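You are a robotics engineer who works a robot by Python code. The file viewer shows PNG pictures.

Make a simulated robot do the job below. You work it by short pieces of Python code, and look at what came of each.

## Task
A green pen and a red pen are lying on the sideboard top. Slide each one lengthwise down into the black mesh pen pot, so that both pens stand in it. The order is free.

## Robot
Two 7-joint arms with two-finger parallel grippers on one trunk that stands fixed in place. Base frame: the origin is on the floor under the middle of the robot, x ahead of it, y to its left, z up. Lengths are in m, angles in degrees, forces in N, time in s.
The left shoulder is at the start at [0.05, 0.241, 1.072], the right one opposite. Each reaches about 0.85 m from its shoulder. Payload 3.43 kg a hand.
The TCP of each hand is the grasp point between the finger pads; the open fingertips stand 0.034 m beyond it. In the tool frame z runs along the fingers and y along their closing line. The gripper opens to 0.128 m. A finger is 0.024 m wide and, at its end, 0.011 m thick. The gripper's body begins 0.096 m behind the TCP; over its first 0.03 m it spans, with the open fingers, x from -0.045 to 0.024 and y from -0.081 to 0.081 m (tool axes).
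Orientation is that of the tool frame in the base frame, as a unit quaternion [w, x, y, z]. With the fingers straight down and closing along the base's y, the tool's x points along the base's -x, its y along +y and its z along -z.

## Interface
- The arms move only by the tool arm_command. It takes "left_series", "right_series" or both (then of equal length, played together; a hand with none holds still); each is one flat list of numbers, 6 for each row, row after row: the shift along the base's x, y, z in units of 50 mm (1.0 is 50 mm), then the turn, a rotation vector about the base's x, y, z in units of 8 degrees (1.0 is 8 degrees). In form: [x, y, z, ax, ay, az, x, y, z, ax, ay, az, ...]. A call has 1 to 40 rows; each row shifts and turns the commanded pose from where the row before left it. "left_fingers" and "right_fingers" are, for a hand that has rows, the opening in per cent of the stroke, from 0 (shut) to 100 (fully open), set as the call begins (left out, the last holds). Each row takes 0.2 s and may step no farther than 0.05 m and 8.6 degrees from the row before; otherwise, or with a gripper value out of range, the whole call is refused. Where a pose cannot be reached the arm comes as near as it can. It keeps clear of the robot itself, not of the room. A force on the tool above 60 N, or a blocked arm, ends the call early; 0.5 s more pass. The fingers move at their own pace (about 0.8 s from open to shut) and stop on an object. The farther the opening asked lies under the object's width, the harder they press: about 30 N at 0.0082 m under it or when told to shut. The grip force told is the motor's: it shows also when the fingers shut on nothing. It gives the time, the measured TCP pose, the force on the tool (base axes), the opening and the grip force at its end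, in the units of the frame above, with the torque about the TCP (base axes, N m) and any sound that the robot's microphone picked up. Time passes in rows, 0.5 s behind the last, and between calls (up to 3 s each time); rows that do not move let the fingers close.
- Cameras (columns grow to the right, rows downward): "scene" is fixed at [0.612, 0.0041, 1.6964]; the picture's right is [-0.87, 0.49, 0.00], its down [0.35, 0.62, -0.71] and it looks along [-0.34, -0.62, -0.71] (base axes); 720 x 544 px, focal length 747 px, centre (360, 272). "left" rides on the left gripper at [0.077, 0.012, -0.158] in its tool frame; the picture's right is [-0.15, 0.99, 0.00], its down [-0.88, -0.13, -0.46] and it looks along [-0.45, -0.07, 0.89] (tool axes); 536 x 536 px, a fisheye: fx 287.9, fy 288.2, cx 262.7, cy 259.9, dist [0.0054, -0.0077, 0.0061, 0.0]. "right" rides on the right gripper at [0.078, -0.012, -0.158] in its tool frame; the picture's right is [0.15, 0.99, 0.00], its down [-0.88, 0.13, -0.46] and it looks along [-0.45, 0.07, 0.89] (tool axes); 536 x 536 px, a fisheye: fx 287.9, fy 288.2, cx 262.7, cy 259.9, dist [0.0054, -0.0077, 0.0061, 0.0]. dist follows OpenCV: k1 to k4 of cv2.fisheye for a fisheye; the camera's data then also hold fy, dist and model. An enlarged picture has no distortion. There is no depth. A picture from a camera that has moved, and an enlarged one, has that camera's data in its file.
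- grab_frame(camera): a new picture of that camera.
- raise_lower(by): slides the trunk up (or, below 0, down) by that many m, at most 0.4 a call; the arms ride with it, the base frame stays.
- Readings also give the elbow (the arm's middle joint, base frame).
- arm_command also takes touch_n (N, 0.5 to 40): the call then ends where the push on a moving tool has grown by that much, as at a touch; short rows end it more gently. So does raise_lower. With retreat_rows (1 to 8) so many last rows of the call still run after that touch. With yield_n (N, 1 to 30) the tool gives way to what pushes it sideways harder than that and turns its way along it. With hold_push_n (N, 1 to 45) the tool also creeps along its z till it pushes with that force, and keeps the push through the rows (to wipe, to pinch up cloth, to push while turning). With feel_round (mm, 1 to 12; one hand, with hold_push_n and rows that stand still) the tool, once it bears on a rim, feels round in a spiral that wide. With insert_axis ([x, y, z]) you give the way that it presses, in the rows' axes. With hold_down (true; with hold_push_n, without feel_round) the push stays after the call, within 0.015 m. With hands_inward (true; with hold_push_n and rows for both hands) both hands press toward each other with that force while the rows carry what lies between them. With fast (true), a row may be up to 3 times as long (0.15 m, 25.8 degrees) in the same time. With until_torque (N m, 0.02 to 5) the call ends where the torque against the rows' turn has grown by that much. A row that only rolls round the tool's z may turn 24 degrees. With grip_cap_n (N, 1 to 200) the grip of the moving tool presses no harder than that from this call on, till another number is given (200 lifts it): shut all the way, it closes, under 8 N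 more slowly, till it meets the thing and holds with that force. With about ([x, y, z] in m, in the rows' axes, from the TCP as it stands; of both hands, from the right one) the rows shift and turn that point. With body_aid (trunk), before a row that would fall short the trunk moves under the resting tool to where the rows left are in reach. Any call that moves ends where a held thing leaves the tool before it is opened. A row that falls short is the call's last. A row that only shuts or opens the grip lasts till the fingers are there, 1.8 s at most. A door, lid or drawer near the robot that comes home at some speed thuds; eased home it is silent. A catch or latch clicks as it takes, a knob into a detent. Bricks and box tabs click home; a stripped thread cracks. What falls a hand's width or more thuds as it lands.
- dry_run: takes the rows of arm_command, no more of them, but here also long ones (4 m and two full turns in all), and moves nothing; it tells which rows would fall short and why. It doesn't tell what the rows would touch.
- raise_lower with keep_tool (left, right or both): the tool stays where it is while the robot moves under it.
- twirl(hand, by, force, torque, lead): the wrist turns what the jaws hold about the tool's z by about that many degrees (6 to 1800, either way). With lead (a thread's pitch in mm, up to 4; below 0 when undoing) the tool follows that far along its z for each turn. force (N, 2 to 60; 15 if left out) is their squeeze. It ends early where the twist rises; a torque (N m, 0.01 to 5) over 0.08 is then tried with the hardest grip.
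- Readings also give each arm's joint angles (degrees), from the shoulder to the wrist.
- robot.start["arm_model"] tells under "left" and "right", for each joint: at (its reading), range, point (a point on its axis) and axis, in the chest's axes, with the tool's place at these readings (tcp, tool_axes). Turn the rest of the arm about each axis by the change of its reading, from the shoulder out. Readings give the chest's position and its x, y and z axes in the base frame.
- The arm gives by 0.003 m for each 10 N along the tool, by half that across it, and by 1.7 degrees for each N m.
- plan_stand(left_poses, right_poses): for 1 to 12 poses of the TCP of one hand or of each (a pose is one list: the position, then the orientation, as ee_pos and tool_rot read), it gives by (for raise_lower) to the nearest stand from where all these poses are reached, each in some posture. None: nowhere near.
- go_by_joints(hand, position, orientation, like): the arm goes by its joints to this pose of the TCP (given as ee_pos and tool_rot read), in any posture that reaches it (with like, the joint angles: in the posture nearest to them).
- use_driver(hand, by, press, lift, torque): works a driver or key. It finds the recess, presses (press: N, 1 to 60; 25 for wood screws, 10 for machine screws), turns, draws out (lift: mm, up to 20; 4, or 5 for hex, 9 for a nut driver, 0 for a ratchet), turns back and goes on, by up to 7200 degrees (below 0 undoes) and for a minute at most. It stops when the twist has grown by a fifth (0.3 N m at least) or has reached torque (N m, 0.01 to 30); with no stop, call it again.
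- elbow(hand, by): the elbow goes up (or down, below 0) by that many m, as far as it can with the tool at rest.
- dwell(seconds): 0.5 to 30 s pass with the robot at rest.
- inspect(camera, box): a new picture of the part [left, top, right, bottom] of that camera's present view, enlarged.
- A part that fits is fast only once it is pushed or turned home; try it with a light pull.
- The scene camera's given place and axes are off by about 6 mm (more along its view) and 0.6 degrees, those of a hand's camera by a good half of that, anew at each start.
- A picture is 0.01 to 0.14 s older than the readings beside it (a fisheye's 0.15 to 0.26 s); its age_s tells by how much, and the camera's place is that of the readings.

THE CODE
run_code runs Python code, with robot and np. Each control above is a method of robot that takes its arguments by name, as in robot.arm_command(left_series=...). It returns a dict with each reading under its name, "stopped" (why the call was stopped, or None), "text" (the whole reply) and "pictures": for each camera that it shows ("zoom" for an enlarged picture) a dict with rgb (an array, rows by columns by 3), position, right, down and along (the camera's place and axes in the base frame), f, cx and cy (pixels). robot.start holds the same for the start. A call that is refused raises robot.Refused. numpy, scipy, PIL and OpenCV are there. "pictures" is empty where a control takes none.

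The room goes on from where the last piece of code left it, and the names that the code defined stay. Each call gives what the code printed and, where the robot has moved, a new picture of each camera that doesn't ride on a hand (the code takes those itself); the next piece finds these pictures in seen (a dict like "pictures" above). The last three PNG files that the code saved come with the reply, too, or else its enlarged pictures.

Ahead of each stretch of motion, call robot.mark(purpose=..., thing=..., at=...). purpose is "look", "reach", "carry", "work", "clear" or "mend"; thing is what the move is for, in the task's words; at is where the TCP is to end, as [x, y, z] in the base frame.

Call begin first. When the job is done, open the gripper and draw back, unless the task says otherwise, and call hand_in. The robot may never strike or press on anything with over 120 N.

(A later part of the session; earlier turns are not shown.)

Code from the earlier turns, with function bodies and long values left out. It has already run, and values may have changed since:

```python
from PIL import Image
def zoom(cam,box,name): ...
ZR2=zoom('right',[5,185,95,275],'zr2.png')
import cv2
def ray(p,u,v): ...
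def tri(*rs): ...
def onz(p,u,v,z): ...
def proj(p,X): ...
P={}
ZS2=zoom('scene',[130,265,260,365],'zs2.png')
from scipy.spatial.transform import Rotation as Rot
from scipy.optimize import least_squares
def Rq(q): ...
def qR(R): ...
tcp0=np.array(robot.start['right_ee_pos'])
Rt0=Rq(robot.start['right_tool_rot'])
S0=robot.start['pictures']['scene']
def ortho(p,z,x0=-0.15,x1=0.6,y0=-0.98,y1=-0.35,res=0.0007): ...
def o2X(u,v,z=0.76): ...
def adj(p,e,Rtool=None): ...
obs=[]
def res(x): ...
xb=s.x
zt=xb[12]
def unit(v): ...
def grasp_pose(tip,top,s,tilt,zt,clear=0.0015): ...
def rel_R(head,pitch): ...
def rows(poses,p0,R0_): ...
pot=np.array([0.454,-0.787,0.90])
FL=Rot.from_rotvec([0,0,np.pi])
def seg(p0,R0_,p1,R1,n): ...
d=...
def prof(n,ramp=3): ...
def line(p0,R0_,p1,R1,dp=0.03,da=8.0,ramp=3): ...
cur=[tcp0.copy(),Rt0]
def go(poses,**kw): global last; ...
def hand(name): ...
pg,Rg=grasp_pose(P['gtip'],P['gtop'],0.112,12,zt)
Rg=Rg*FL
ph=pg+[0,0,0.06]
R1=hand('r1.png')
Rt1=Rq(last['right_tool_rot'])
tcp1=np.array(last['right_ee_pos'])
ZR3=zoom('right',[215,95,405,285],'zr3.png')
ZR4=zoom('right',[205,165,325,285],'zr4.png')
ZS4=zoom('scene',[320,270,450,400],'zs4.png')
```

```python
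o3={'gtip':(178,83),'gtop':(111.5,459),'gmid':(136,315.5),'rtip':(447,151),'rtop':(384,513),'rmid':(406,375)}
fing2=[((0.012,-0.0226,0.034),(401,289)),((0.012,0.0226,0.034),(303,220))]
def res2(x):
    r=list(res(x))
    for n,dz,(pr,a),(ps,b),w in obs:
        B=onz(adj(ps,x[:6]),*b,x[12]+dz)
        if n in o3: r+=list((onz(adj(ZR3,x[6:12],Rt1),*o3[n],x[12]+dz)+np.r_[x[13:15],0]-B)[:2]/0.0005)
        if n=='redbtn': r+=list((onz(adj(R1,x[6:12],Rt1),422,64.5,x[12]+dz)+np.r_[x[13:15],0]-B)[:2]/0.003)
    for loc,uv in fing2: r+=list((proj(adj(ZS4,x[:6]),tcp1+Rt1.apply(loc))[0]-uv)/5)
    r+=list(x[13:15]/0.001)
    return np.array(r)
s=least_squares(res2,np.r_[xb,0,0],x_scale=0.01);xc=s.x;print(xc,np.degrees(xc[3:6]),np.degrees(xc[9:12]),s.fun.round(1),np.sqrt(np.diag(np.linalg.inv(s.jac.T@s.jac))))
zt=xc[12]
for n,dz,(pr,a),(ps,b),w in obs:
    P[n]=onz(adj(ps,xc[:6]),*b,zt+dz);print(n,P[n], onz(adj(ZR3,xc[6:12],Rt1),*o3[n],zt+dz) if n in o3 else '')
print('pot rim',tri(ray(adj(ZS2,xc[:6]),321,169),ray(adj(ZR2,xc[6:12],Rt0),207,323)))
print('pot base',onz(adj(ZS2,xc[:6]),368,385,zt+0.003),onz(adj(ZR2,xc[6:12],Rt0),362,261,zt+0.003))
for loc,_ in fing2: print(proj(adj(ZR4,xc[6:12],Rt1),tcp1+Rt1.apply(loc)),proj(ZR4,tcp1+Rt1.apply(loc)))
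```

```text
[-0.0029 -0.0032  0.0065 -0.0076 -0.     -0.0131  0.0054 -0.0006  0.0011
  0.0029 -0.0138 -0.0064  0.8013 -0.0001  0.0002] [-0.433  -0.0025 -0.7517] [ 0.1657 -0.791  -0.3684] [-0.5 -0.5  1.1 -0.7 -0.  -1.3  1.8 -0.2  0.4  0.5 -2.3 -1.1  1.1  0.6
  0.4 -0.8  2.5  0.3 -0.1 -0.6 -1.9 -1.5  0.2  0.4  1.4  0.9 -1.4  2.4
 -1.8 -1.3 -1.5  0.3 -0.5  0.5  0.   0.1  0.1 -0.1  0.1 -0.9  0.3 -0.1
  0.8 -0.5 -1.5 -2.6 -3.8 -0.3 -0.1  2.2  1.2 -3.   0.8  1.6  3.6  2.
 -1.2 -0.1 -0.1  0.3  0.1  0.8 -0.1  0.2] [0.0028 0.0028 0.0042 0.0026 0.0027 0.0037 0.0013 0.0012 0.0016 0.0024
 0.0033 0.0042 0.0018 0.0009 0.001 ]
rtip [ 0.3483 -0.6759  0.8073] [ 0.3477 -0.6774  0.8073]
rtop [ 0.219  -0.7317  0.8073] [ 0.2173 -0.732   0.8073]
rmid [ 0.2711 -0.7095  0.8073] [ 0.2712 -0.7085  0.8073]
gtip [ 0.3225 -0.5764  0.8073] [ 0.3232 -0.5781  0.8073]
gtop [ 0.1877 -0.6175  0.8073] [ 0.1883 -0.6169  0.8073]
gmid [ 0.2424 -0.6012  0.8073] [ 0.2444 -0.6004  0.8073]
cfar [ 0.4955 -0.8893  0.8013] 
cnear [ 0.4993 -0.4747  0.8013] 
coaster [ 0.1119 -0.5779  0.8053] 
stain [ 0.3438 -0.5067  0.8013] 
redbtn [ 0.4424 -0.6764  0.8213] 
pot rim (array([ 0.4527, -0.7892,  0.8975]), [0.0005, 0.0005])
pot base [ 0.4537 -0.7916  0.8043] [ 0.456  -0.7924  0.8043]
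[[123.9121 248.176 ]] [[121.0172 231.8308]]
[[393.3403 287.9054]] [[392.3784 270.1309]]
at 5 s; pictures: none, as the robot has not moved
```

```python
obs=[o for o in obs if 'mid' not in o[0]]
def res3(x):
    r=list(res2(x))
    r+=list((proj(adj(ZR4,x[6:12],Rt1),tcp1+Rt1.apply((0.012,0,0.034)))[0]-(255,249.5))/np.array([3,8]))
    return np.array(r)
s=least_squares(res3,xc,x_scale=0.01);xc=s.x;print(xc,np.degrees(xc[3:6]),np.degrees(xc[9:12]),s.fun.round(1),np.sqrt(np.diag(np.linalg.inv(s.jac.T@s.jac))))
zt=xc[12]
for n,dz,(pr,a),(ps,b),w in obs:
    P[n]=onz(adj(ps,xc[:6]),*b,zt+dz);print(n,P[n], onz(adj(ZR3,xc[6:12],Rt1),*o3[n],zt+dz) if n in o3 else '')
print('pot rim',tri(ray(adj(ZS2,xc[:6]),321,169),ray(adj(ZR2,xc[6:12],Rt0),207,323)))
print('pot base',onz(adj(ZS2,xc[:6]),368,385,zt+0.003),onz(adj(ZR2,xc[6:12],Rt0),362,261,zt+0.003))
print(np.linalg.norm(P['rtip']-P['rtop']),np.linalg.norm(P['gtip']-P['gtop']))
print('dia',np.linalg.norm(onz(ZR4,252,133,zt+.005)-onz(ZR4,300,140,zt+.005)))
```

```text
[-0.0015 -0.0015  0.0098 -0.0073 -0.0002 -0.0136  0.0044  0.0006  0.0007
  0.0052 -0.0123 -0.0047  0.8003  0.0004  0.0007] [-0.4195 -0.0105 -0.7774] [ 0.2972 -0.7067 -0.2709] [-0.3 -0.2  1.6 -0.7 -0.  -1.3  1.5  0.2  0.2  0.8 -2.  -0.8  1.6  0.9
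  0.9 -0.7  0.6 -0.3 -1.2 -1.2  1.4  0.7 -1.3  2.3 -1.4 -1.  -1.2  0.4
 -0.3  0.7  0.1  0.3  0.2  0.1  0.  -0.9  0.2 -0.2  0.6 -0.6 -0.9 -1.7
 -3.   1.1  2.1 -2.3  1.8  2.6 -1.1  0.  -0.1  0.4  0.1  1.   0.4  0.7
  0.4  1.6] [0.0028 0.0026 0.004  0.0027 0.0028 0.0036 0.0013 0.0008 0.0015 0.0019
 0.0032 0.0041 0.0018 0.0009 0.0009]
rtip [ 0.3483 -0.677   0.8063] [ 0.3475 -0.6785  0.8063]
rtop [ 0.2184 -0.733   0.8063] [ 0.2165 -0.7331  0.8063]
gtip [ 0.3224 -0.577   0.8063] [ 0.323  -0.5789  0.8063]
gtop [ 0.187  -0.6183  0.8063] [ 0.1875 -0.6177  0.8063]
cfar [ 0.4961 -0.8914  0.8003] 
cnear [ 0.5001 -0.475   0.8003] 
coaster [ 0.1109 -0.5784  0.8043] 
stain [ 0.3439 -0.507   0.8003] 
redbtn [ 0.4428 -0.6776  0.8203] 
pot rim (array([ 0.4533, -0.7904,  0.8974]), [0.0004, 0.0004])
pot base [ 0.4541 -0.7933  0.8033] [ 0.4567 -0.7941  0.8033]
0.14146028974929967 0.14149680224979133
dia 0.010342932385781945
at 5 s; pictures: none, as the robot has not moved
```

```python
gt=np.array([0.3228,-0.578,0.806]);gb=np.array([0.1875,-0.6178,0.806])
pg,Rg=grasp_pose(gt,gb,0.112,12,zt,clear=0.002);Rg=Rg*FL
robot.mark(purpose='reach',thing='green pen',at=list(map(float,pg)))
go(line(*cur,pg,Rg,dp=0.012,ramp=2),touch_n=4)
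ZS5=zoom('scene',[330,310,430,405],'zs5.png')
ZR5=zoom('right',[205,165,325,285],'zr5.png')
```

```text
time: 7.9
right_ee_pos: [0.2074, -0.6127, 0.8376]
right_tool_rot: [-0.015, 0.984, 0.145, 0.103]
right_ft_force: [0.2, -0.6, -0.3]
right_wrist_torque: [-0.01, 0.0, 0.01]
right_width: 0.0452
right_gripper_force: 0.0
right_joint angles: [41.3, 129.5, -75.1, 105.4, -55.1, 51.5, -49.3]
right_elbow: [-0.0662, -0.4934, 1.2124]
right joints allow a turn about the tool's z of: [290.0, -130.0]
trunk travel left (down, up): [-0.243, 0.158]
chest position: [-0.0004, -0.0004, 1.0715]
err [-0.0012 -0.0011 -0.0005] [-0.0339  0.0438  0.3714]
zs5.png {'position': array([0.612 , 0.0041, 1.6964]), 'right': array([-0.8731,  0.4876,  0.    ]), 'down': array([ 0.3457,  0.619 , -0.7053]), 'along': array([-0.3439, -0.6158, -0.7089]), 'f': 4279.4, 'cx': 245.5, 'cy': -217.6, 'age_s': 0.025} (544, 720, 3)
zr5.png {'position': array([ 0.2451, -0.5893,  1.0094]), 'right': array([ 0.4205, -0.9068,  0.0299]), 'down': array([-0.8787, -0.3988,  0.2626]), 'along': array([-0.2262, -0.1368, -0.9645]), 'f': 1220.2, 'cx': 257.1, 'cy': 425.5, 'age_s': 0.241} (536, 536, 3)
at 8 s; pictures: scene, zs5.png, zr5.png
```

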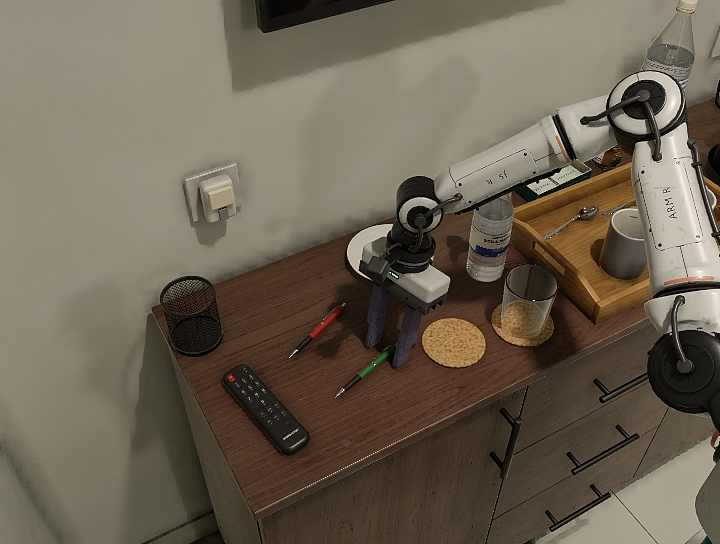

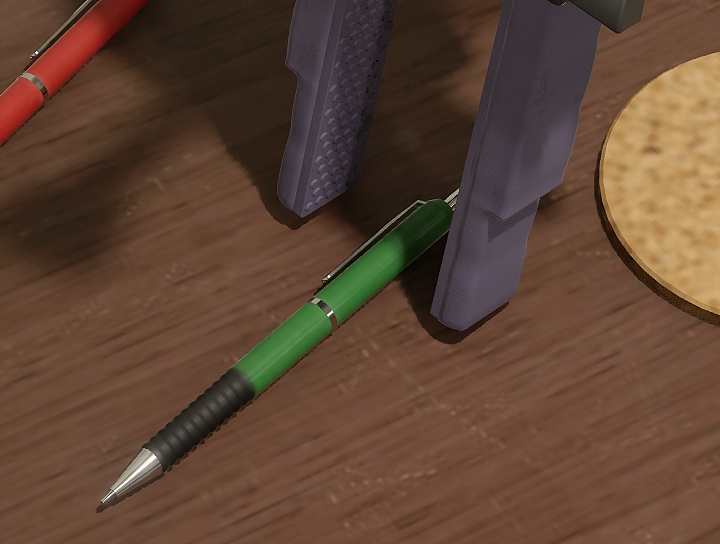

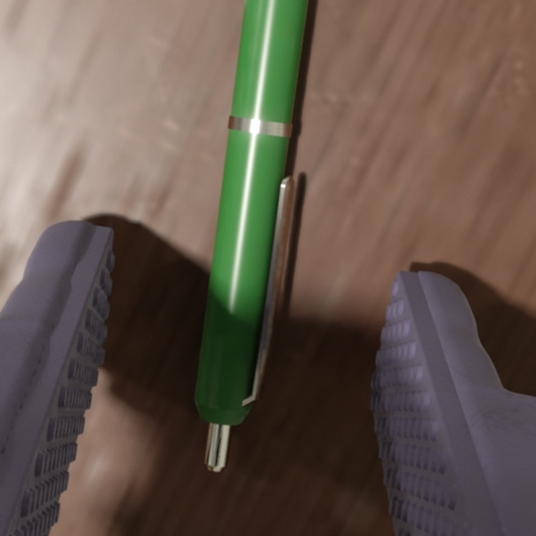

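```python
go([tuple(cur)],right_fingers=0,grip_cap_n=15)
ZS6=zoom('scene',[330,310,430,405],'zs6.png')
ZR6=zoom('right',[205,165,325,285],'zr6.png')
tcpG=np.array(last['right_ee_pos']);RtG=Rq(last['right_tool_rot'])
```

```text
time: 10.1
right_ee_pos: [0.2079, -0.6131, 0.8376]
right_tool_rot: [-0.015, 0.985, 0.141, 0.103]
right_ft_force: [0.5, -0.3, 0.1]
right_mean force: [-0.02, 0.02, 0.09]
right_wrist_torque: [0.0, -0.04, -0.03]
right_width: 0.0108
right_gripper_force: 13.4
right_joint angles: [41.2, 129.5, -75.0, 105.3, -55.1, 51.4, -48.9]
right_elbow: [-0.0654, -0.4938, 1.2159]
right joints allow a turn about the tool's z of: [290.0, -130.0]
trunk travel left (down, up): [-0.243, 0.158]
chest position: [-0.0004, -0.0003, 1.0715]
err [-0.0007 -0.0015 -0.0005] [ 0.0118  0.0624 -0.096 ]
zs6.png {'position': array([0.612 , 0.0041, 1.6964]), 'right': array([-0.8731,  0.4876,  0.    ]), 'down': array([ 0.3457,  0.619 , -0.7053]), 'along': array([-0.3439, -0.6158, -0.7089]), 'f': 4279.4, 'cx': 245.5, 'cy': -217.6, 'age_s': 0.033} (544, 720, 3)
zr6.png {'position': array([ 0.2466, -0.5913,  1.0093]), 'right': array([ 0.4156, -0.9091,  0.0302]), 'down': array([-0.8807, -0.3938,  0.2631]), 'along': array([-0.2273, -0.136 , -0.9643]), 'f': 1220.2, 'cx': 257.1, 'cy': 425.5, 'age_s': 0.216} (536, 536, 3)
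at 10 s; pictures: scene, zs6.png, zr6.png
```

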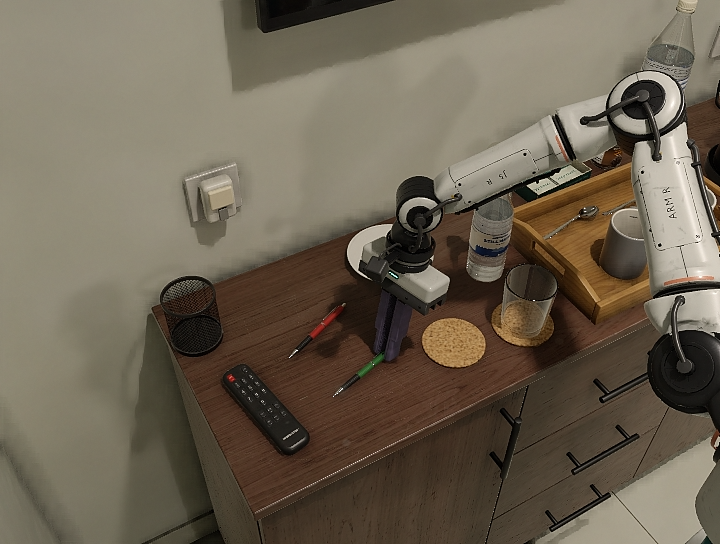

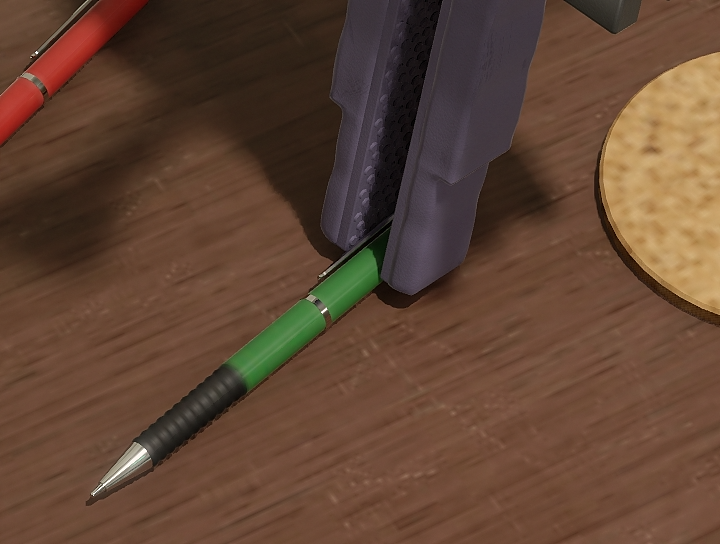

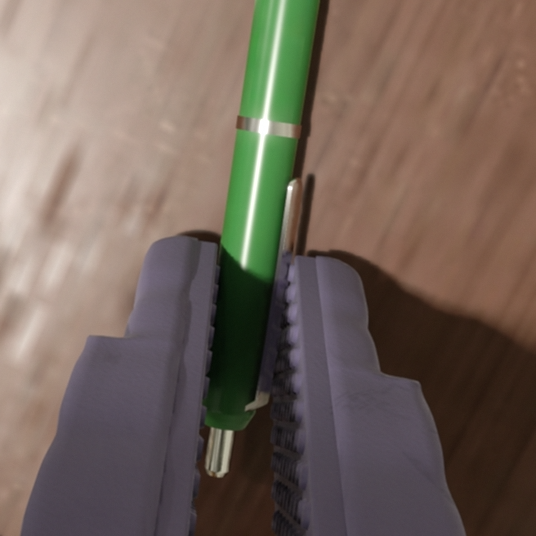

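```python
Sc=lambda p:adj(p,xc[:6])
tipw=onz(Sc(ZS6),91,497,zt+0.0058);print(tipw)
tipT=RtG.inv().apply(tipw-tcpG);dT=RtG.inv().apply(unit(RtG.apply([1,0,0])*[1,1,0]));print(tipT,dT)
for uv in[(218,192),(265,30)]:
  for y in(-0.86,-0.9):
    o,d=ray(Sc(S0),*uv);print(uv,o+d*(y-o[1])/d[1])
pot=np.array([0.4545,-0.792,0.897])
def bez(ps,t):
    ps=[np.array(p,float) for p in ps]
    while len(ps)>1: ps=[a+(b-a)*t for a,b in zip(ps,ps[1:])]
    return ps[0]
def curve(ctrl,Ra,Rb,n,r0=0,r1=0,ramp=3):
    ts=np.linspace(0,1,200);pts=np.array([bez(ctrl,t) for t in ts]);L=np.r_[0,np.cumsum(np.linalg.norm(np.diff(pts,axis=0),axis=1))]
    u=np.interp(prof(n,ramp)*L[-1],L,ts);w=np.r_[np.zeros(r0),prof(n-r0-r1,ramp),np.ones(r1)];rv=(Rb*Ra.inv()).as_rotvec()
    return [(bez(ctrl,a),Rot.from_rotvec(rv*b)*Ra) for a,b in zip(u,w)]
Rr=rel_R(-88,21)*FL;ax=Rr.apply(dT);print('axis',ax)
tip_floor=np.array([pot[0]+0.006,pot[1]+0.016,0.804]);tip_above=tip_floor-ax*0.122
pa=tip_above-Rr.apply(tipT);pf=tip_floor-Rr.apply(tipT);print(pa,pf)
path=curve([cur[0],cur[0]+[0,0,0.14],pa+[-0.10,0.06,0.02],pa],cur[1],Rr,19,r0=2,r1=1)
for p,R in path:
    t=p+R.apply(tipT);print(p,t,round(np.linalg.norm((t-pot)[:2]),3),p+R.apply([0.1,-0.012,-0.158]))
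print('cam at end',pf+Rr.apply([0.1,-0.012,-0.158]))
rw=np.array(rows(path,*cur)).reshape(-1,6);print(np.linalg.norm(rw[:,:3],axis=1).max(),np.linalg.norm(rw[:,3:],axis=1).max())
print(robot.dry_run(right_series=rows(path+[(pf,Rr)],*cur))['text'])
```

```text
[ 0.3242 -0.58    0.8061]
[0.1118 0.0009 0.0558] [0.9784 0.0001 0.2069]
(218, 192) [ 0.36   -0.86    1.0087]
(218, 192) [ 0.3484 -0.9     0.9764]
(265, 30) [ 0.2597 -0.86    1.2399]
(265, 30) [ 0.2434 -0.9     1.2183]
axis [-0.0054  0.1573 -0.9875]
[ 0.4599 -0.7832  1.0488] [ 0.4592 -0.764   0.9284]
[ 0.2087 -0.6117  0.8439] [ 0.3249 -0.5784  0.8125] 0.25 [ 0.2676 -0.5818  1.0193]
[ 0.2096 -0.6124  0.8581] [ 0.3259 -0.5791  0.8267] 0.249 [ 0.2686 -0.5825  1.0334]
[ 0.2133 -0.6151  0.8802] [ 0.3284 -0.5803  0.8463] 0.246 [ 0.2743 -0.5804  1.0539]
[ 0.2203 -0.6202  0.9038] [ 0.3324 -0.5821  0.8638] 0.243 [ 0.2858 -0.5737  1.073 ]
[ 0.23   -0.6272  0.9258] [ 0.3365 -0.5849  0.876 ] 0.238 [ 0.3012 -0.5623  1.0865]
[ 0.2419 -0.6359  0.9461] [ 0.3413 -0.5903  0.8856] 0.231 [ 0.3173 -0.5509  1.0951]
[ 0.2557 -0.6458  0.9646] [ 0.347  -0.5985  0.8935] 0.221 [ 0.3328 -0.5416  1.0999]
[ 0.271  -0.6567  0.9813] [ 0.3534 -0.6093  0.9002] 0.209 [ 0.3474 -0.5347  1.1012]
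[ 0.2875 -0.6684  0.9962] [ 0.3605 -0.6226  0.9057] 0.194 [ 0.3607 -0.5302  1.0994]
[ 0.3049 -0.6807  1.0094] [ 0.3682 -0.638   0.9104] 0.177 [ 0.3726 -0.5282  1.0946]
[ 0.3232 -0.6934  1.0208] [ 0.3765 -0.6554  0.9144] 0.157 [ 0.3832 -0.5289  1.0875]
[ 0.3423 -0.7065  1.0307] [ 0.3854 -0.6747  0.9178] 0.136 [ 0.3923 -0.5323  1.0782]
[ 0.3619 -0.7199  1.0387] [ 0.3952 -0.6955  0.9208] 0.113 [ 0.4    -0.5387  1.0672]
[ 0.3821 -0.7335  1.045 ] [ 0.4059 -0.7177  0.9234] 0.089 [ 0.4067 -0.548   1.0547]
[ 0.4027 -0.7471  1.0493] [ 0.4175 -0.741   0.9254] 0.063 [ 0.4123 -0.5602  1.0409]
[ 0.4237 -0.7607  1.0514] [ 0.4311 -0.764   0.9268] 0.037 [ 0.4188 -0.5749  1.0275]
[ 0.4428 -0.7728  1.0511] [ 0.4458 -0.7822  0.9266] 0.013 [ 0.4284 -0.5889  1.0181]
[ 0.4549 -0.7802  1.0497] [ 0.4562 -0.7922  0.9254] 0.002 [ 0.4365 -0.5974  1.013 ]
[ 0.4599 -0.7832  1.0488] [ 0.4612 -0.7952  0.9245] 0.007 [ 0.4415 -0.6003  1.0121]
cam at end [ 0.4408 -0.5812  0.8916]
0.5021426988083622 0.9901567231813684
every row is in reach
at 10 s; pictures: scene
```

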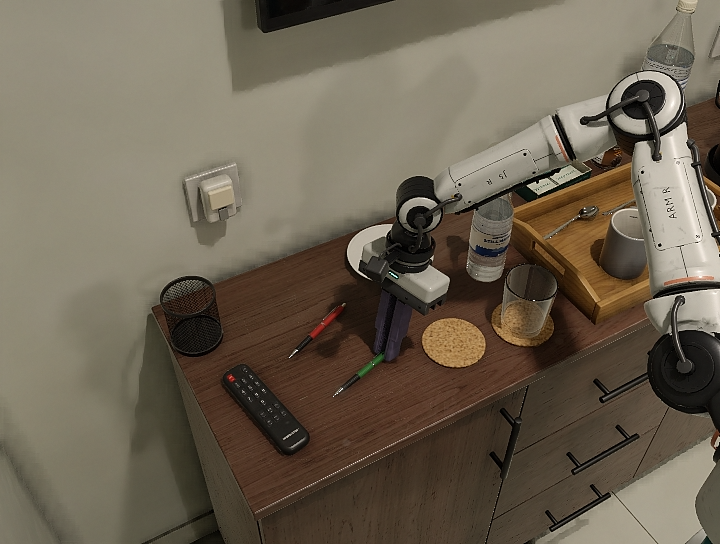

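```python
robot.mark(purpose='carry',thing='green pen',at=list(map(float,pf)))
go(path)
R2=hand('r2.png');Rt2=Rq(last['right_tool_rot']);tcp2=np.array(last['right_ee_pos'])
ZS7=zoom('scene',[90,190,290,370],'zs7.png')
```

```text
time: 14.3
right_ee_pos: [0.4602, -0.7829, 1.0491]
right_tool_rot: [0.408, 0.571, 0.593, -0.395]
right_ft_force: [0.8, 0.6, -0.1]
right_wrist_torque: [0.0, 0.03, 0.03]
right_width: 0.0013
right_gripper_force: 0.1
right_joint angles: [-34.7, 134.8, -5.6, 71.3, -112.6, 63.6, -73.0]
right_elbow: [0.1914, -0.4615, 1.24]
right joints allow a turn about the tool's z of: [260.0, -100.0]
trunk travel left (down, up): [-0.244, 0.157]
chest position: [-0.0004, -0.0003, 1.0718]
heard: thud
stopped in row 19 (right hand): the held thing left the tool; the commanded pose is now the measured one
err [0.0003 0.0003 0.0003] [-0.2031  0.138   0.0657]
zs7.png {'position': array([0.612 , 0.0041, 1.6964]), 'right': array([-0.8731,  0.4876,  0.    ]), 'down': array([ 0.3457,  0.619 , -0.7053]), 'along': array([-0.3439, -0.6158, -0.7089]), 'f': 2258.5, 'cx': 873.8, 'cy': 247.8, 'age_s': 0.026} (544, 720, 3)
at 15 s; pictures: scene, r2.png, zs7.png
```

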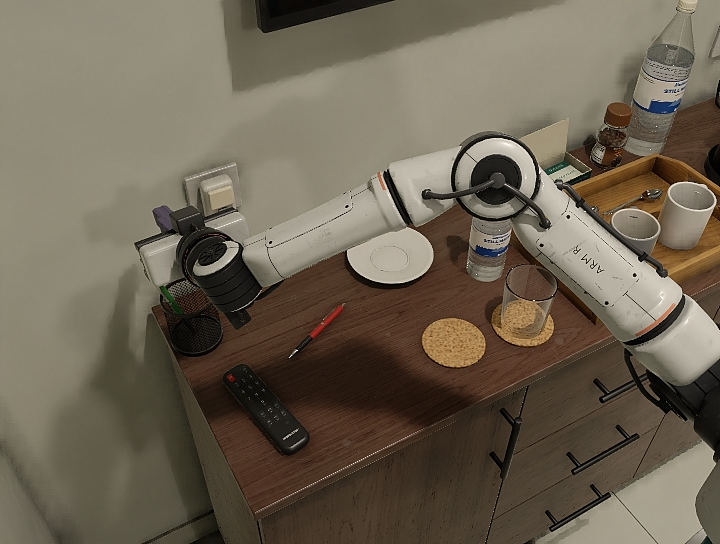

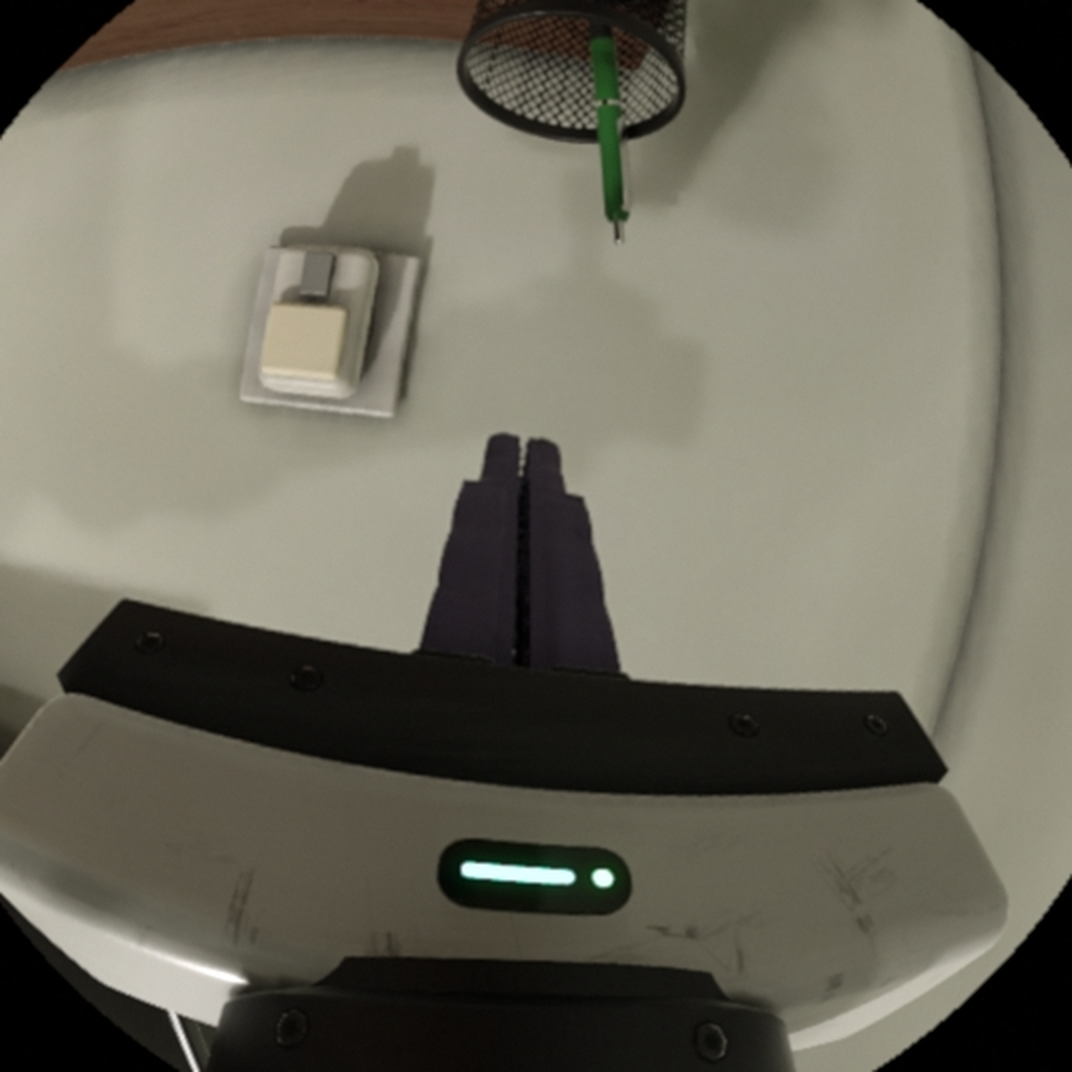

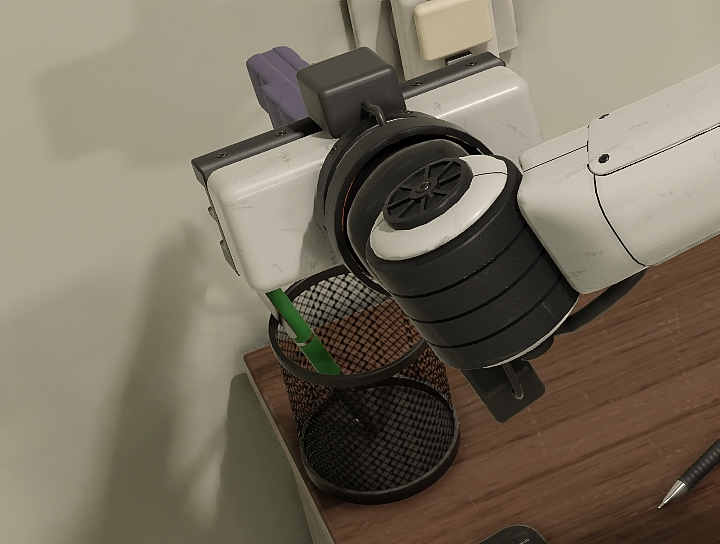

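```python
ZS8=zoom('scene',[130,265,260,365],'zs8.png')
ZR8=zoom('right',[215,0,365,150],'zr8.png')
Image.fromarray((ZS8['rgb']//2+ZS2['rgb']//2)).save('blend.png')
```

```text
zs8.png {'position': array([0.612 , 0.0041, 1.6964]), 'right': array([-0.8731,  0.4876,  0.    ]), 'down': array([ 0.3457,  0.619 , -0.7053]), 'along': array([-0.3439, -0.6158, -0.7089]), 'f': 4065.4, 'cx': 1257.6, 'cy': 38.1, 'age_s': 0.026} (544, 720, 3)
zr8.png {'position': array([ 0.4423, -0.6075,  1.0318]), 'right': array([ 0.9865,  0.0855, -0.1396]), 'down': array([0.1293, 0.1163, 0.9847]), 'along': array([ 0.1005, -0.9895,  0.1036]), 'f': 567.4, 'cx': 183.8, 'cy': 763.8, 'age_s': 0.242} (536, 536, 3)
at 15 s; pictures: zs8.png, zr8.png, blend.png
```

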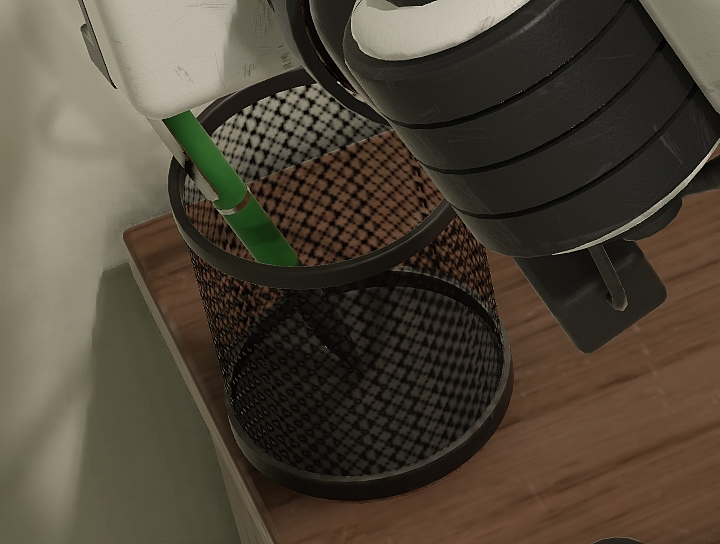

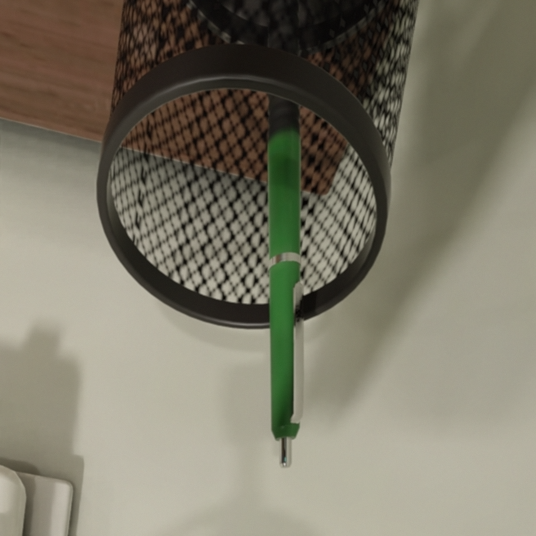

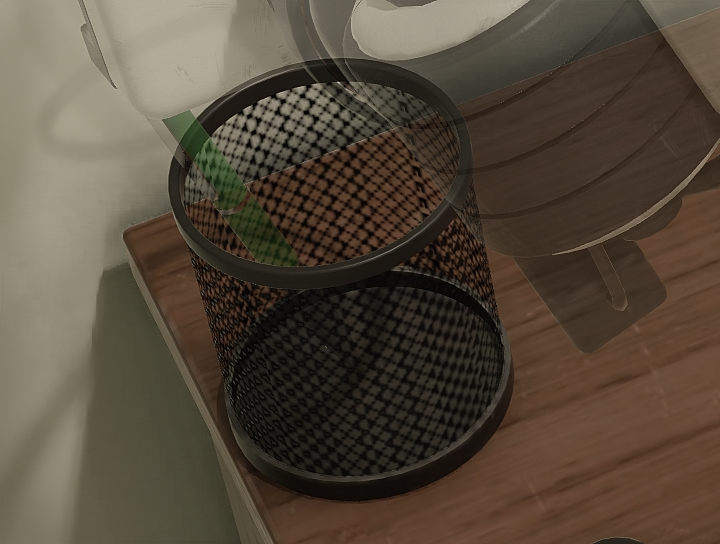

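```python
Hc=lambda p,Rt:adj(p,xc[6:12],Rt)
def ring(c,r,n=60): a=np.linspace(0,2*np.pi,n);return c+np.stack([r*np.cos(a),r*np.sin(a),0*a],1)
def draw(p,curves,name,pts=()):
    im=np.ascontiguousarray(p['rgb']).copy()
    for c in curves: cv2.polylines(im,[np.round(proj(p,c)*16).astype(np.int32)],False,(0,255,255),1,cv2.LINE_AA,4)
    for q in pts: cv2.circle(im,tuple(int(v) for v in proj(p,q)[0]),3,(255,0,255),-1)
    return im
ims=[draw(Hc(ZR8,Rt2),[ring(pot,0.04)],''),draw(Hc(ZR2,Rt0),[ring(pot,0.04)],''),draw(Sc(ZS2),[ring(pot,0.04),ring(np.r_[pot[:2],zt],0.04)],'')[:536]]
Image.fromarray(np.hstack(ims)).save('rim.png')
Image.fromarray(draw(Sc(ZS7),[],'',[tcp2+Rt2.apply(v) for v in [(0.078,-0.012,-0.158),(0.1,-0.012,-0.158),(0.12,-0.012,-0.158)]])).save('cam.png')
print('green ring',tri(ray(Hc(ZR8,Rt2),285,262),ray(Sc(ZS8),232,200)),'tip',onz(Sc(ZS8),360,378,0.803))
pg,Rg=grasp_pose(P['rtip'],P['rtop'],0.079,0,zt,clear=0.001);Rg=Rg*FL
ph=pg+[0,0,0.03]
path=curve([cur[0],cur[0]+[-0.08,0.05,0],ph+[0,0,0.12],ph],cur[1],Rg,17,r0=0,r1=1)
for p,R in path: print(p,p+R.apply([0,0,0.034]),p+R.apply([0.1,-0.012,-0.158]))
rw=np.array(rows(path,*cur)).reshape(-1,6);print(np.linalg.norm(rw[:,:3],axis=1).max(),np.linalg.norm(rw[:,3:],axis=1).max())
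print(robot.dry_run(right_series=rows(path+[(pg,Rg)],*cur))['text'])
```

```text
green ring (array([ 0.4736, -0.8133,  0.8771]), [0.0022, 0.0022]) tip [ 0.4551 -0.7972  0.803 ]
[ 0.456  -0.7803  1.049 ] [ 0.4567 -0.8119  1.0364] [ 0.4411 -0.5967  1.0149]
[ 0.4458 -0.7743  1.0484] [ 0.4455 -0.8053  1.0344] [ 0.4399 -0.5888  1.0224]
[ 0.4293 -0.7653  1.0461] [ 0.4276 -0.7951  1.0298] [ 0.4374 -0.5786  1.0336]
[ 0.411  -0.7562  1.0417] [ 0.4078 -0.7844  1.0229] [ 0.4338 -0.5703  1.045 ]
[ 0.3927 -0.748   1.0354] [ 0.3885 -0.7743  1.0142] [ 0.4294 -0.5653  1.055 ]
[ 0.3749 -0.7406  1.0271] [ 0.3699 -0.7647  1.0037] [ 0.4242 -0.5635  1.0634]
[ 0.3578 -0.7339  1.0171] [ 0.3522 -0.7557  0.9915] [ 0.4183 -0.5647  1.0701]
[ 0.3415 -0.728   1.0051] [ 0.3357 -0.7472  0.9777] [ 0.4117 -0.5689  1.0747]
[ 0.3265 -0.723   0.9914] [ 0.3207 -0.7394  0.9622] [ 0.4047 -0.5758  1.0772]
[ 0.3129 -0.7186  0.976 ] [ 0.3075 -0.7322  0.9453] [ 0.3973 -0.5854  1.0772]
[ 0.3011 -0.7151  0.959 ] [ 0.2964 -0.7258  0.9271] [ 0.3898 -0.5973  1.0747]
[ 0.2915 -0.7124  0.9406] [ 0.2876 -0.7201  0.9077] [ 0.3824 -0.6114  1.0697]
[ 0.284  -0.7104  0.9211] [ 0.2814 -0.7152  0.8875] [ 0.3753 -0.6274  1.0622]
[ 0.279  -0.709   0.9008] [ 0.2777 -0.7113  0.8669] [ 0.3687 -0.643   1.0514]
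[ 0.2765 -0.7084  0.8821] [ 0.2761 -0.7091  0.8481] [ 0.3645 -0.6533  1.038 ]
[ 0.2758 -0.7083  0.8702] [ 0.2758 -0.7083  0.8362] [ 0.3629 -0.6577  1.0282]
[ 0.2758 -0.7083  0.8653] [ 0.2758 -0.7083  0.8313] [ 0.3629 -0.6577  1.0233]
0.419642707929424 0.881307494636529
every row is in reach
at 15 s; pictures: scene, rim.png, cam.png
```

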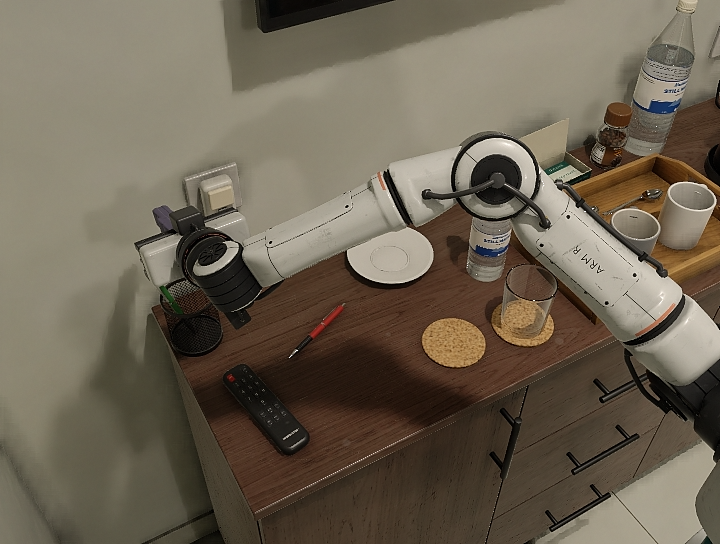

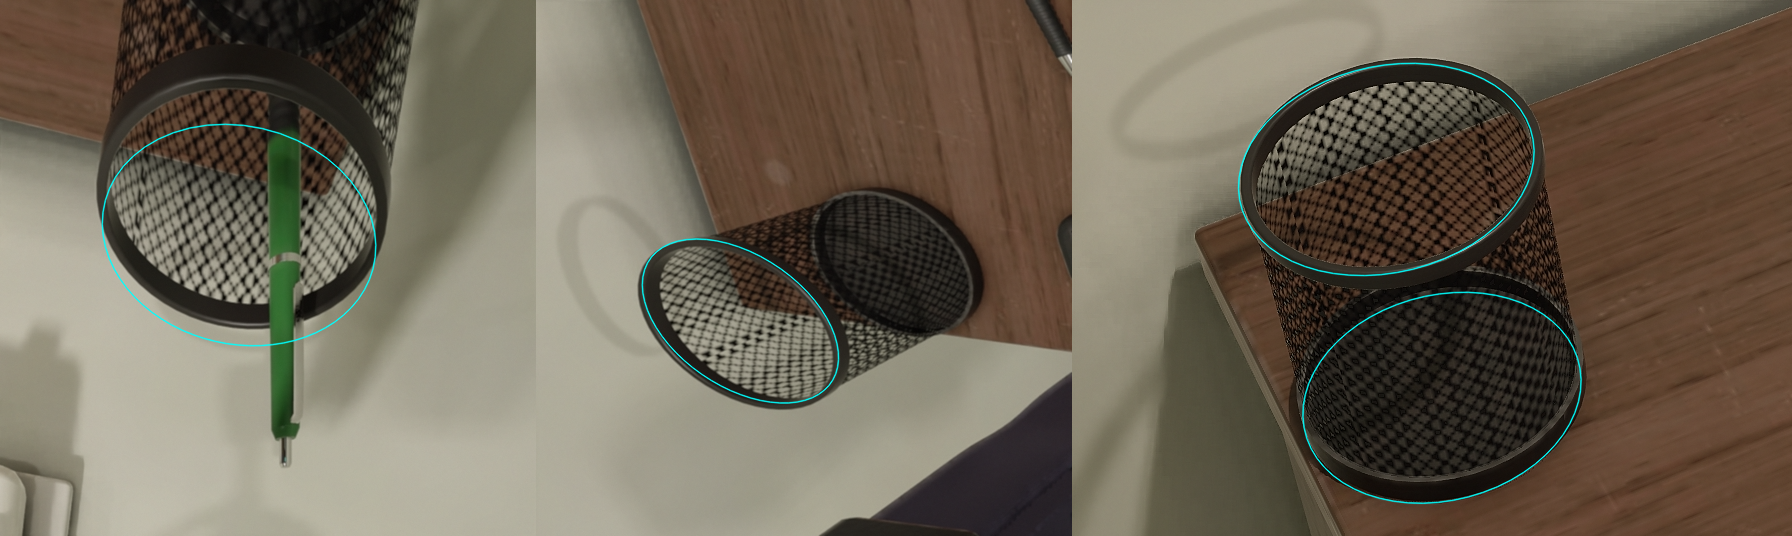

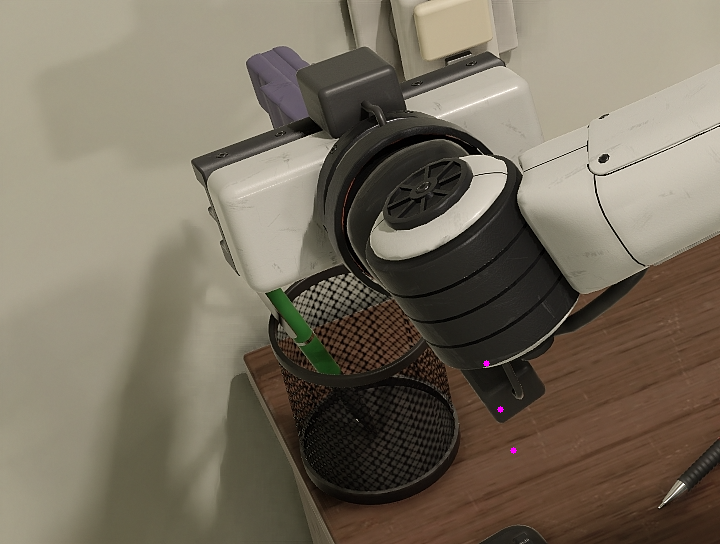

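```python
rimobs=[(ZR8,Rt2,[(245,82),(160,108),(104,190),(140,277),(250,324),(340,297),(383,200),(330,112)]),(ZS2,None,[(340,62),(230,95),(176,185),(215,255),(295,272),(420,232),(464,150),(430,85)]),(ZR2,Rt0,[(160,243),(107,290),(150,365),(245,404),(303,355),(250,275)])]
def res4(x):
    r=list(res3(x[:15]))
    for p,Rt,uvs in rimobs:
        q=adj(p,x[:6]) if Rt is None else adj(p,x[6:12],Rt)
        for uv in uvs: r.append((np.linalg.norm(onz(q,*uv,x[17])[:2]-x[15:17])-x[18])/0.0015)
    r+=list((onz(adj(ZS2,x[:6]),368,385,x[12]+0.004)[:2]-x[15:17])/0.001)
    r+=list((onz(adj(ZR2,x[6:12],Rt0),362,261,x[12]+0.004)[:2]-x[15:17])/0.001)
    r+=list((onz(adj(ZR8,x[6:12],Rt2),327,196,x[12])-onz(adj(ZS2,x[:6]),123,231,x[12]))[:2]/0.004)
    return np.array(r)
s=least_squares(res4,np.r_[xc,pot,0.04],x_scale=0.01);xd=s.x;print(xd,np.degrees(xd[3:6]),np.degrees(xd[9:12]),s.fun.round(1),np.sqrt(np.diag(np.linalg.inv(s.jac.T@s.jac))))
for e in (np.zeros(6),xc[6:12],xd[6:12]):
  for z in(0.89,0.895,0.9):
    pts=np.array([onz(adj(ZR8,e,Rt2),*uv,z)[:2] for uv in rimobs[0][2]]);f=least_squares(lambda c:np.linalg.norm(pts-c[:2],axis=1)-c[2],[0.45,-0.79,0.04]);print(z,f.x)
```

```text
[-0.0024 -0.0055  0.0094 -0.0018  0.0005 -0.0115  0.0023  0.0003  0.0045
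  0.004  -0.0076 -0.0056  0.797   0.0004  0.0011  0.4546 -0.7904  0.8934
  0.0395] [-0.1025  0.0282 -0.6565] [ 0.2316 -0.4355 -0.3187] [-0.4 -0.9  1.6 -0.2  0.  -1.1  0.8  0.1  1.5  0.7 -1.2 -0.9  1.2  1.
  0.7 -0.9  0.8  0.  -0.8 -1.   0.3  0.8 -1.6  2.3 -1.1 -0.9 -1.   0.5
 -0.7  0.9  0.2 -0.2  0.3 -0.4  0.1 -1.1  0.3 -0.3  0.8 -0.6 -1.4 -2.4
 -3.5  1.2  2.3 -2.4  2.6  3.  -1.1 -0.2 -0.1 -0.7  0.1 -0.3  0.4  1.1
  0.8  1.9  0.4 -0.6  0.1 -0.1 -0.6 -0.6 -0.   0.5  0.6  0.1 -1.2 -0.3
 -0.7  0.3  0.4  1.1 -0.9 -0.2  0.6  0.5  0.8 -0.2  0.1 -0.   1.  -0.8
  0.1 -0.1] [0.0026 0.0021 0.0036 0.0022 0.0026 0.0022 0.001  0.0007 0.0009 0.0018
 0.0028 0.0024 0.0015 0.0008 0.0009 0.0007 0.0018 0.0013 0.0004]
0.89 [ 0.4559 -0.7929  0.0407]
0.895 [ 0.4554 -0.7864  0.0392]
0.9 [ 0.4549 -0.7798  0.0378]
0.89 [ 0.4548 -0.791   0.0404]
0.895 [ 0.4544 -0.7843  0.0389]
0.9 [ 0.454  -0.7776  0.0375]
0.89 [ 0.4548 -0.7944  0.0402]
0.895 [ 0.4544 -0.7877  0.0387]
0.9 [ 0.454  -0.7811  0.0373]
at 15 s; pictures: none, as the robot has not moved
```

```python
pot=np.array([0.4546,-0.791,0.892])
pg,Rg=grasp_pose(P['rtip'],P['rtop'],0.079,0,zt,clear=0.001);Rg=Rg*FL
ph=pg+[0,0,0.016]
path=curve([cur[0],cur[0]+[-0.08,0.05,0],ph+[0,0,0.14],ph],cur[1],Rg,17,r0=0,r1=2)
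robot.mark(purpose='reach',thing='red pen',at=list(map(float,pg)))
go(path,right_fingers=32)
Rt3=Rq(last['right_tool_rot']);tcp3=np.array(last['right_ee_pos'])
ZR9=zoom('right',[160,115,370,325],'zr9.png')
ZS9=zoom('scene',[265,280,375,375],'zs9.png')
```

```text
time: 18.4
right_ee_pos: [0.2765, -0.7086, 0.8499]
right_tool_rot: [-0.002, 0.98, 0.201, -0.001]
right_ft_force: [0.7, -0.3, 0.1]
right_wrist_torque: [0.0, -0.03, 0.0]
right_width: 0.0412
right_gripper_force: 0.0
right_joint angles: [21.0, 107.2, -43.3, 71.0, -67.3, 76.3, -54.5]
right_elbow: [0.0342, -0.5398, 1.152]
right joints allow a turn about the tool's z of: [280.0, -120.0]
trunk travel left (down, up): [-0.244, 0.157]
chest position: [-0.0004, -0.0003, 1.0718]
err [ 0.0007 -0.0003 -0.0014] [ 0.2012  0.1585 -0.1262]
zr9.png {'position': array([ 0.3427, -0.668 ,  1.0073]), 'right': array([ 0.5241, -0.8517, -0.0046]), 'down': array([-0.7564, -0.4679,  0.4572]), 'along': array([-0.3915, -0.2362, -0.8894]), 'f': 638.6, 'cx': 261.3, 'cy': 375.9, 'age_s': 0.239} (536, 536, 3)
zs9.png {'position': array([0.612 , 0.0041, 1.6964]), 'right': array([-0.8731,  0.4876,  0.    ]), 'down': array([ 0.3457,  0.619 , -0.7053]), 'along': array([-0.3439, -0.6158, -0.7089]), 'f': 4279.4, 'cx': 589.1, 'cy': -45.8, 'age_s': 0.023} (544, 720, 3)
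at 18 s; pictures: scene, zr9.png, zs9.png
```

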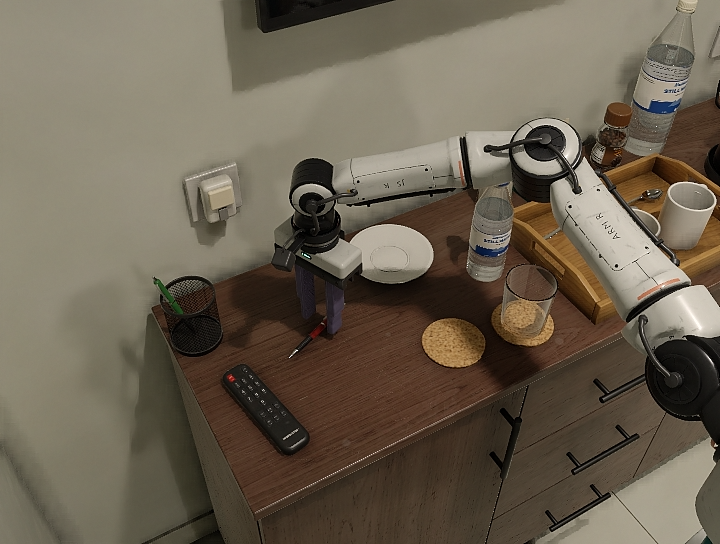

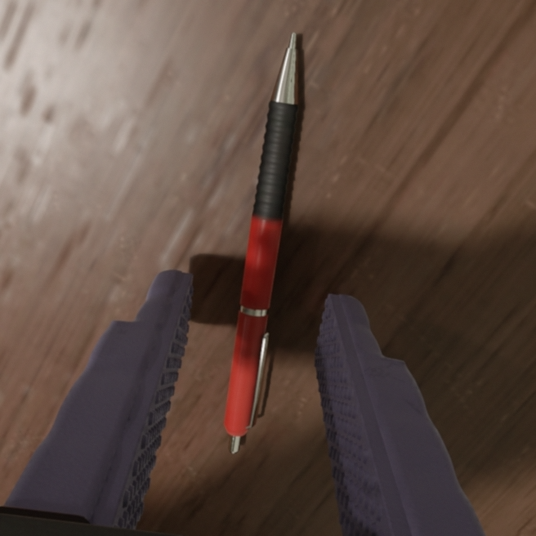

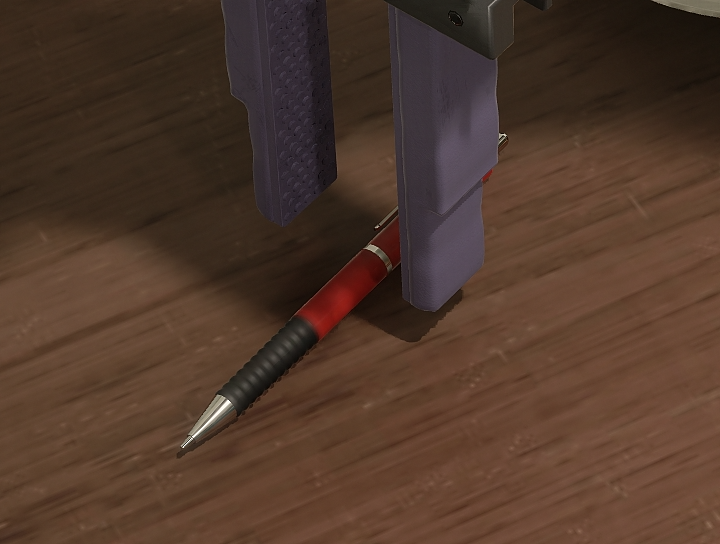

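```python
for e,z in((np.zeros(6),0.8),(xc[6:12],0.8),(xd[6:12],0.797),(xd[6:12],0.8)):
    q=adj(ZR9,e,Rt3)
    print([ (n,Rt3.inv().apply(onz(q,*uv,z+dz)-tcp3)[:2]) for n,uv,dz in[('tip',(295,33),.0055),('ring',(254,312),.0105),('clip',(266,333),.011),('top',(234,452),.0055)]], 'finger',Rt3.inv().apply(onz(q,260,285,tcp3[2]-0.034)-tcp3))
```

```text
[('tip', array([ 0.0817, -0.0032])), ('ring', array([-0.0003, -0.003 ])), ('clip', array([-0.0069,  0.002 ])), ('top', array([-0.0594, -0.0022]))] finger [ 0.0111 -0.0027  0.034 ]
[('tip', array([ 0.0836, -0.0037])), ('ring', array([ 0.0016, -0.003 ])), ('clip', array([-0.005,  0.002])), ('top', array([-0.0582, -0.002 ]))] finger [ 0.0131 -0.0027  0.034 ]
[('tip', array([ 0.0824, -0.0038])), ('ring', array([ 0.0009, -0.0031])), ('clip', array([-0.0056,  0.0019])), ('top', array([-0.0583, -0.002 ]))] finger [ 0.0134 -0.0029  0.034 ]
[('tip', array([ 0.0824, -0.0039])), ('ring', array([ 0.0021, -0.0032])), ('clip', array([-0.0043,  0.0017])), ('top', array([-0.0563, -0.0021]))] finger [ 0.0134 -0.0029  0.034 ]
at 18 s; pictures: none, as the robot has not moved
```

```python
sh=Rg.apply([0.0075,0,0]);b=cur[0].copy()
zs=[0.848,0.843,0.839,0.837,0.836,0.835,0.834,0.833,0.832,0.831,0.830,0.829];fs=[0.3,0.75,1]+[1]*9
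path=[(np.r_[(b+sh*f)[:2],z],Rg) for z,f in zip(zs,fs)]
path.append((path[-1][0]+[0,0,0.0006],Rg))
robot.mark(purpose='reach',thing='red pen',at=[float(path[-1][0][0]),float(path[-1][0][1]),0.834])
go(path,touch_n=2.5,retreat_rows=1)
ZS10=zoom('scene',[265,280,375,375],'zs10.png')
ZR10=zoom('right',[205,185,325,305],'zr10.png')
```

```text
time: 21.5
right_ee_pos: [0.2828, -0.7055, 0.8333]
right_tool_rot: [-0.001, 0.98, 0.201, -0.001]
right_ft_force: [0.5, 0.7, 1.0]
right_wrist_torque: [0.0, -0.01, -0.05]
right_width: 0.0412
right_gripper_force: 0.0
right_joint angles: [19.9, 105.2, -42.4, 70.9, -68.7, 75.1, -53.3]
right_elbow: [0.0396, -0.542, 1.1419]
right joints allow a turn about the tool's z of: [280.0, -120.0]
a touch in row 9; it went on from row 13
trunk travel left (down, up): [-0.244, 0.157]
chest position: [-0.0004, -0.0003, 1.0718]
err [ 0.0001 -0.0002  0.0037] [ 0.089   0.1353 -0.1262]
zs10.png {'position': array([0.612 , 0.0041, 1.6964]), 'right': array([-0.8731,  0.4876,  0.    ]), 'down': array([ 0.3457,  0.619 , -0.7053]), 'along': array([-0.3439, -0.6158, -0.7089]), 'f': 4279.4, 'cx': 589.1, 'cy': -45.8, 'age_s': 0.027} (544, 720, 3)
zr10.png {'position': array([ 0.3498, -0.664 ,  0.9924]), 'right': array([ 0.5254, -0.8508, -0.0025]), 'down': array([-0.7557, -0.468 ,  0.4582]), 'along': array([-0.391 , -0.2389, -0.8889]), 'f': 1239.3, 'cx': 257.2, 'cy': 335.9, 'age_s': 0.243} (536, 536, 3)
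at 21 s; pictures: scene, zs10.png, zr10.png
```

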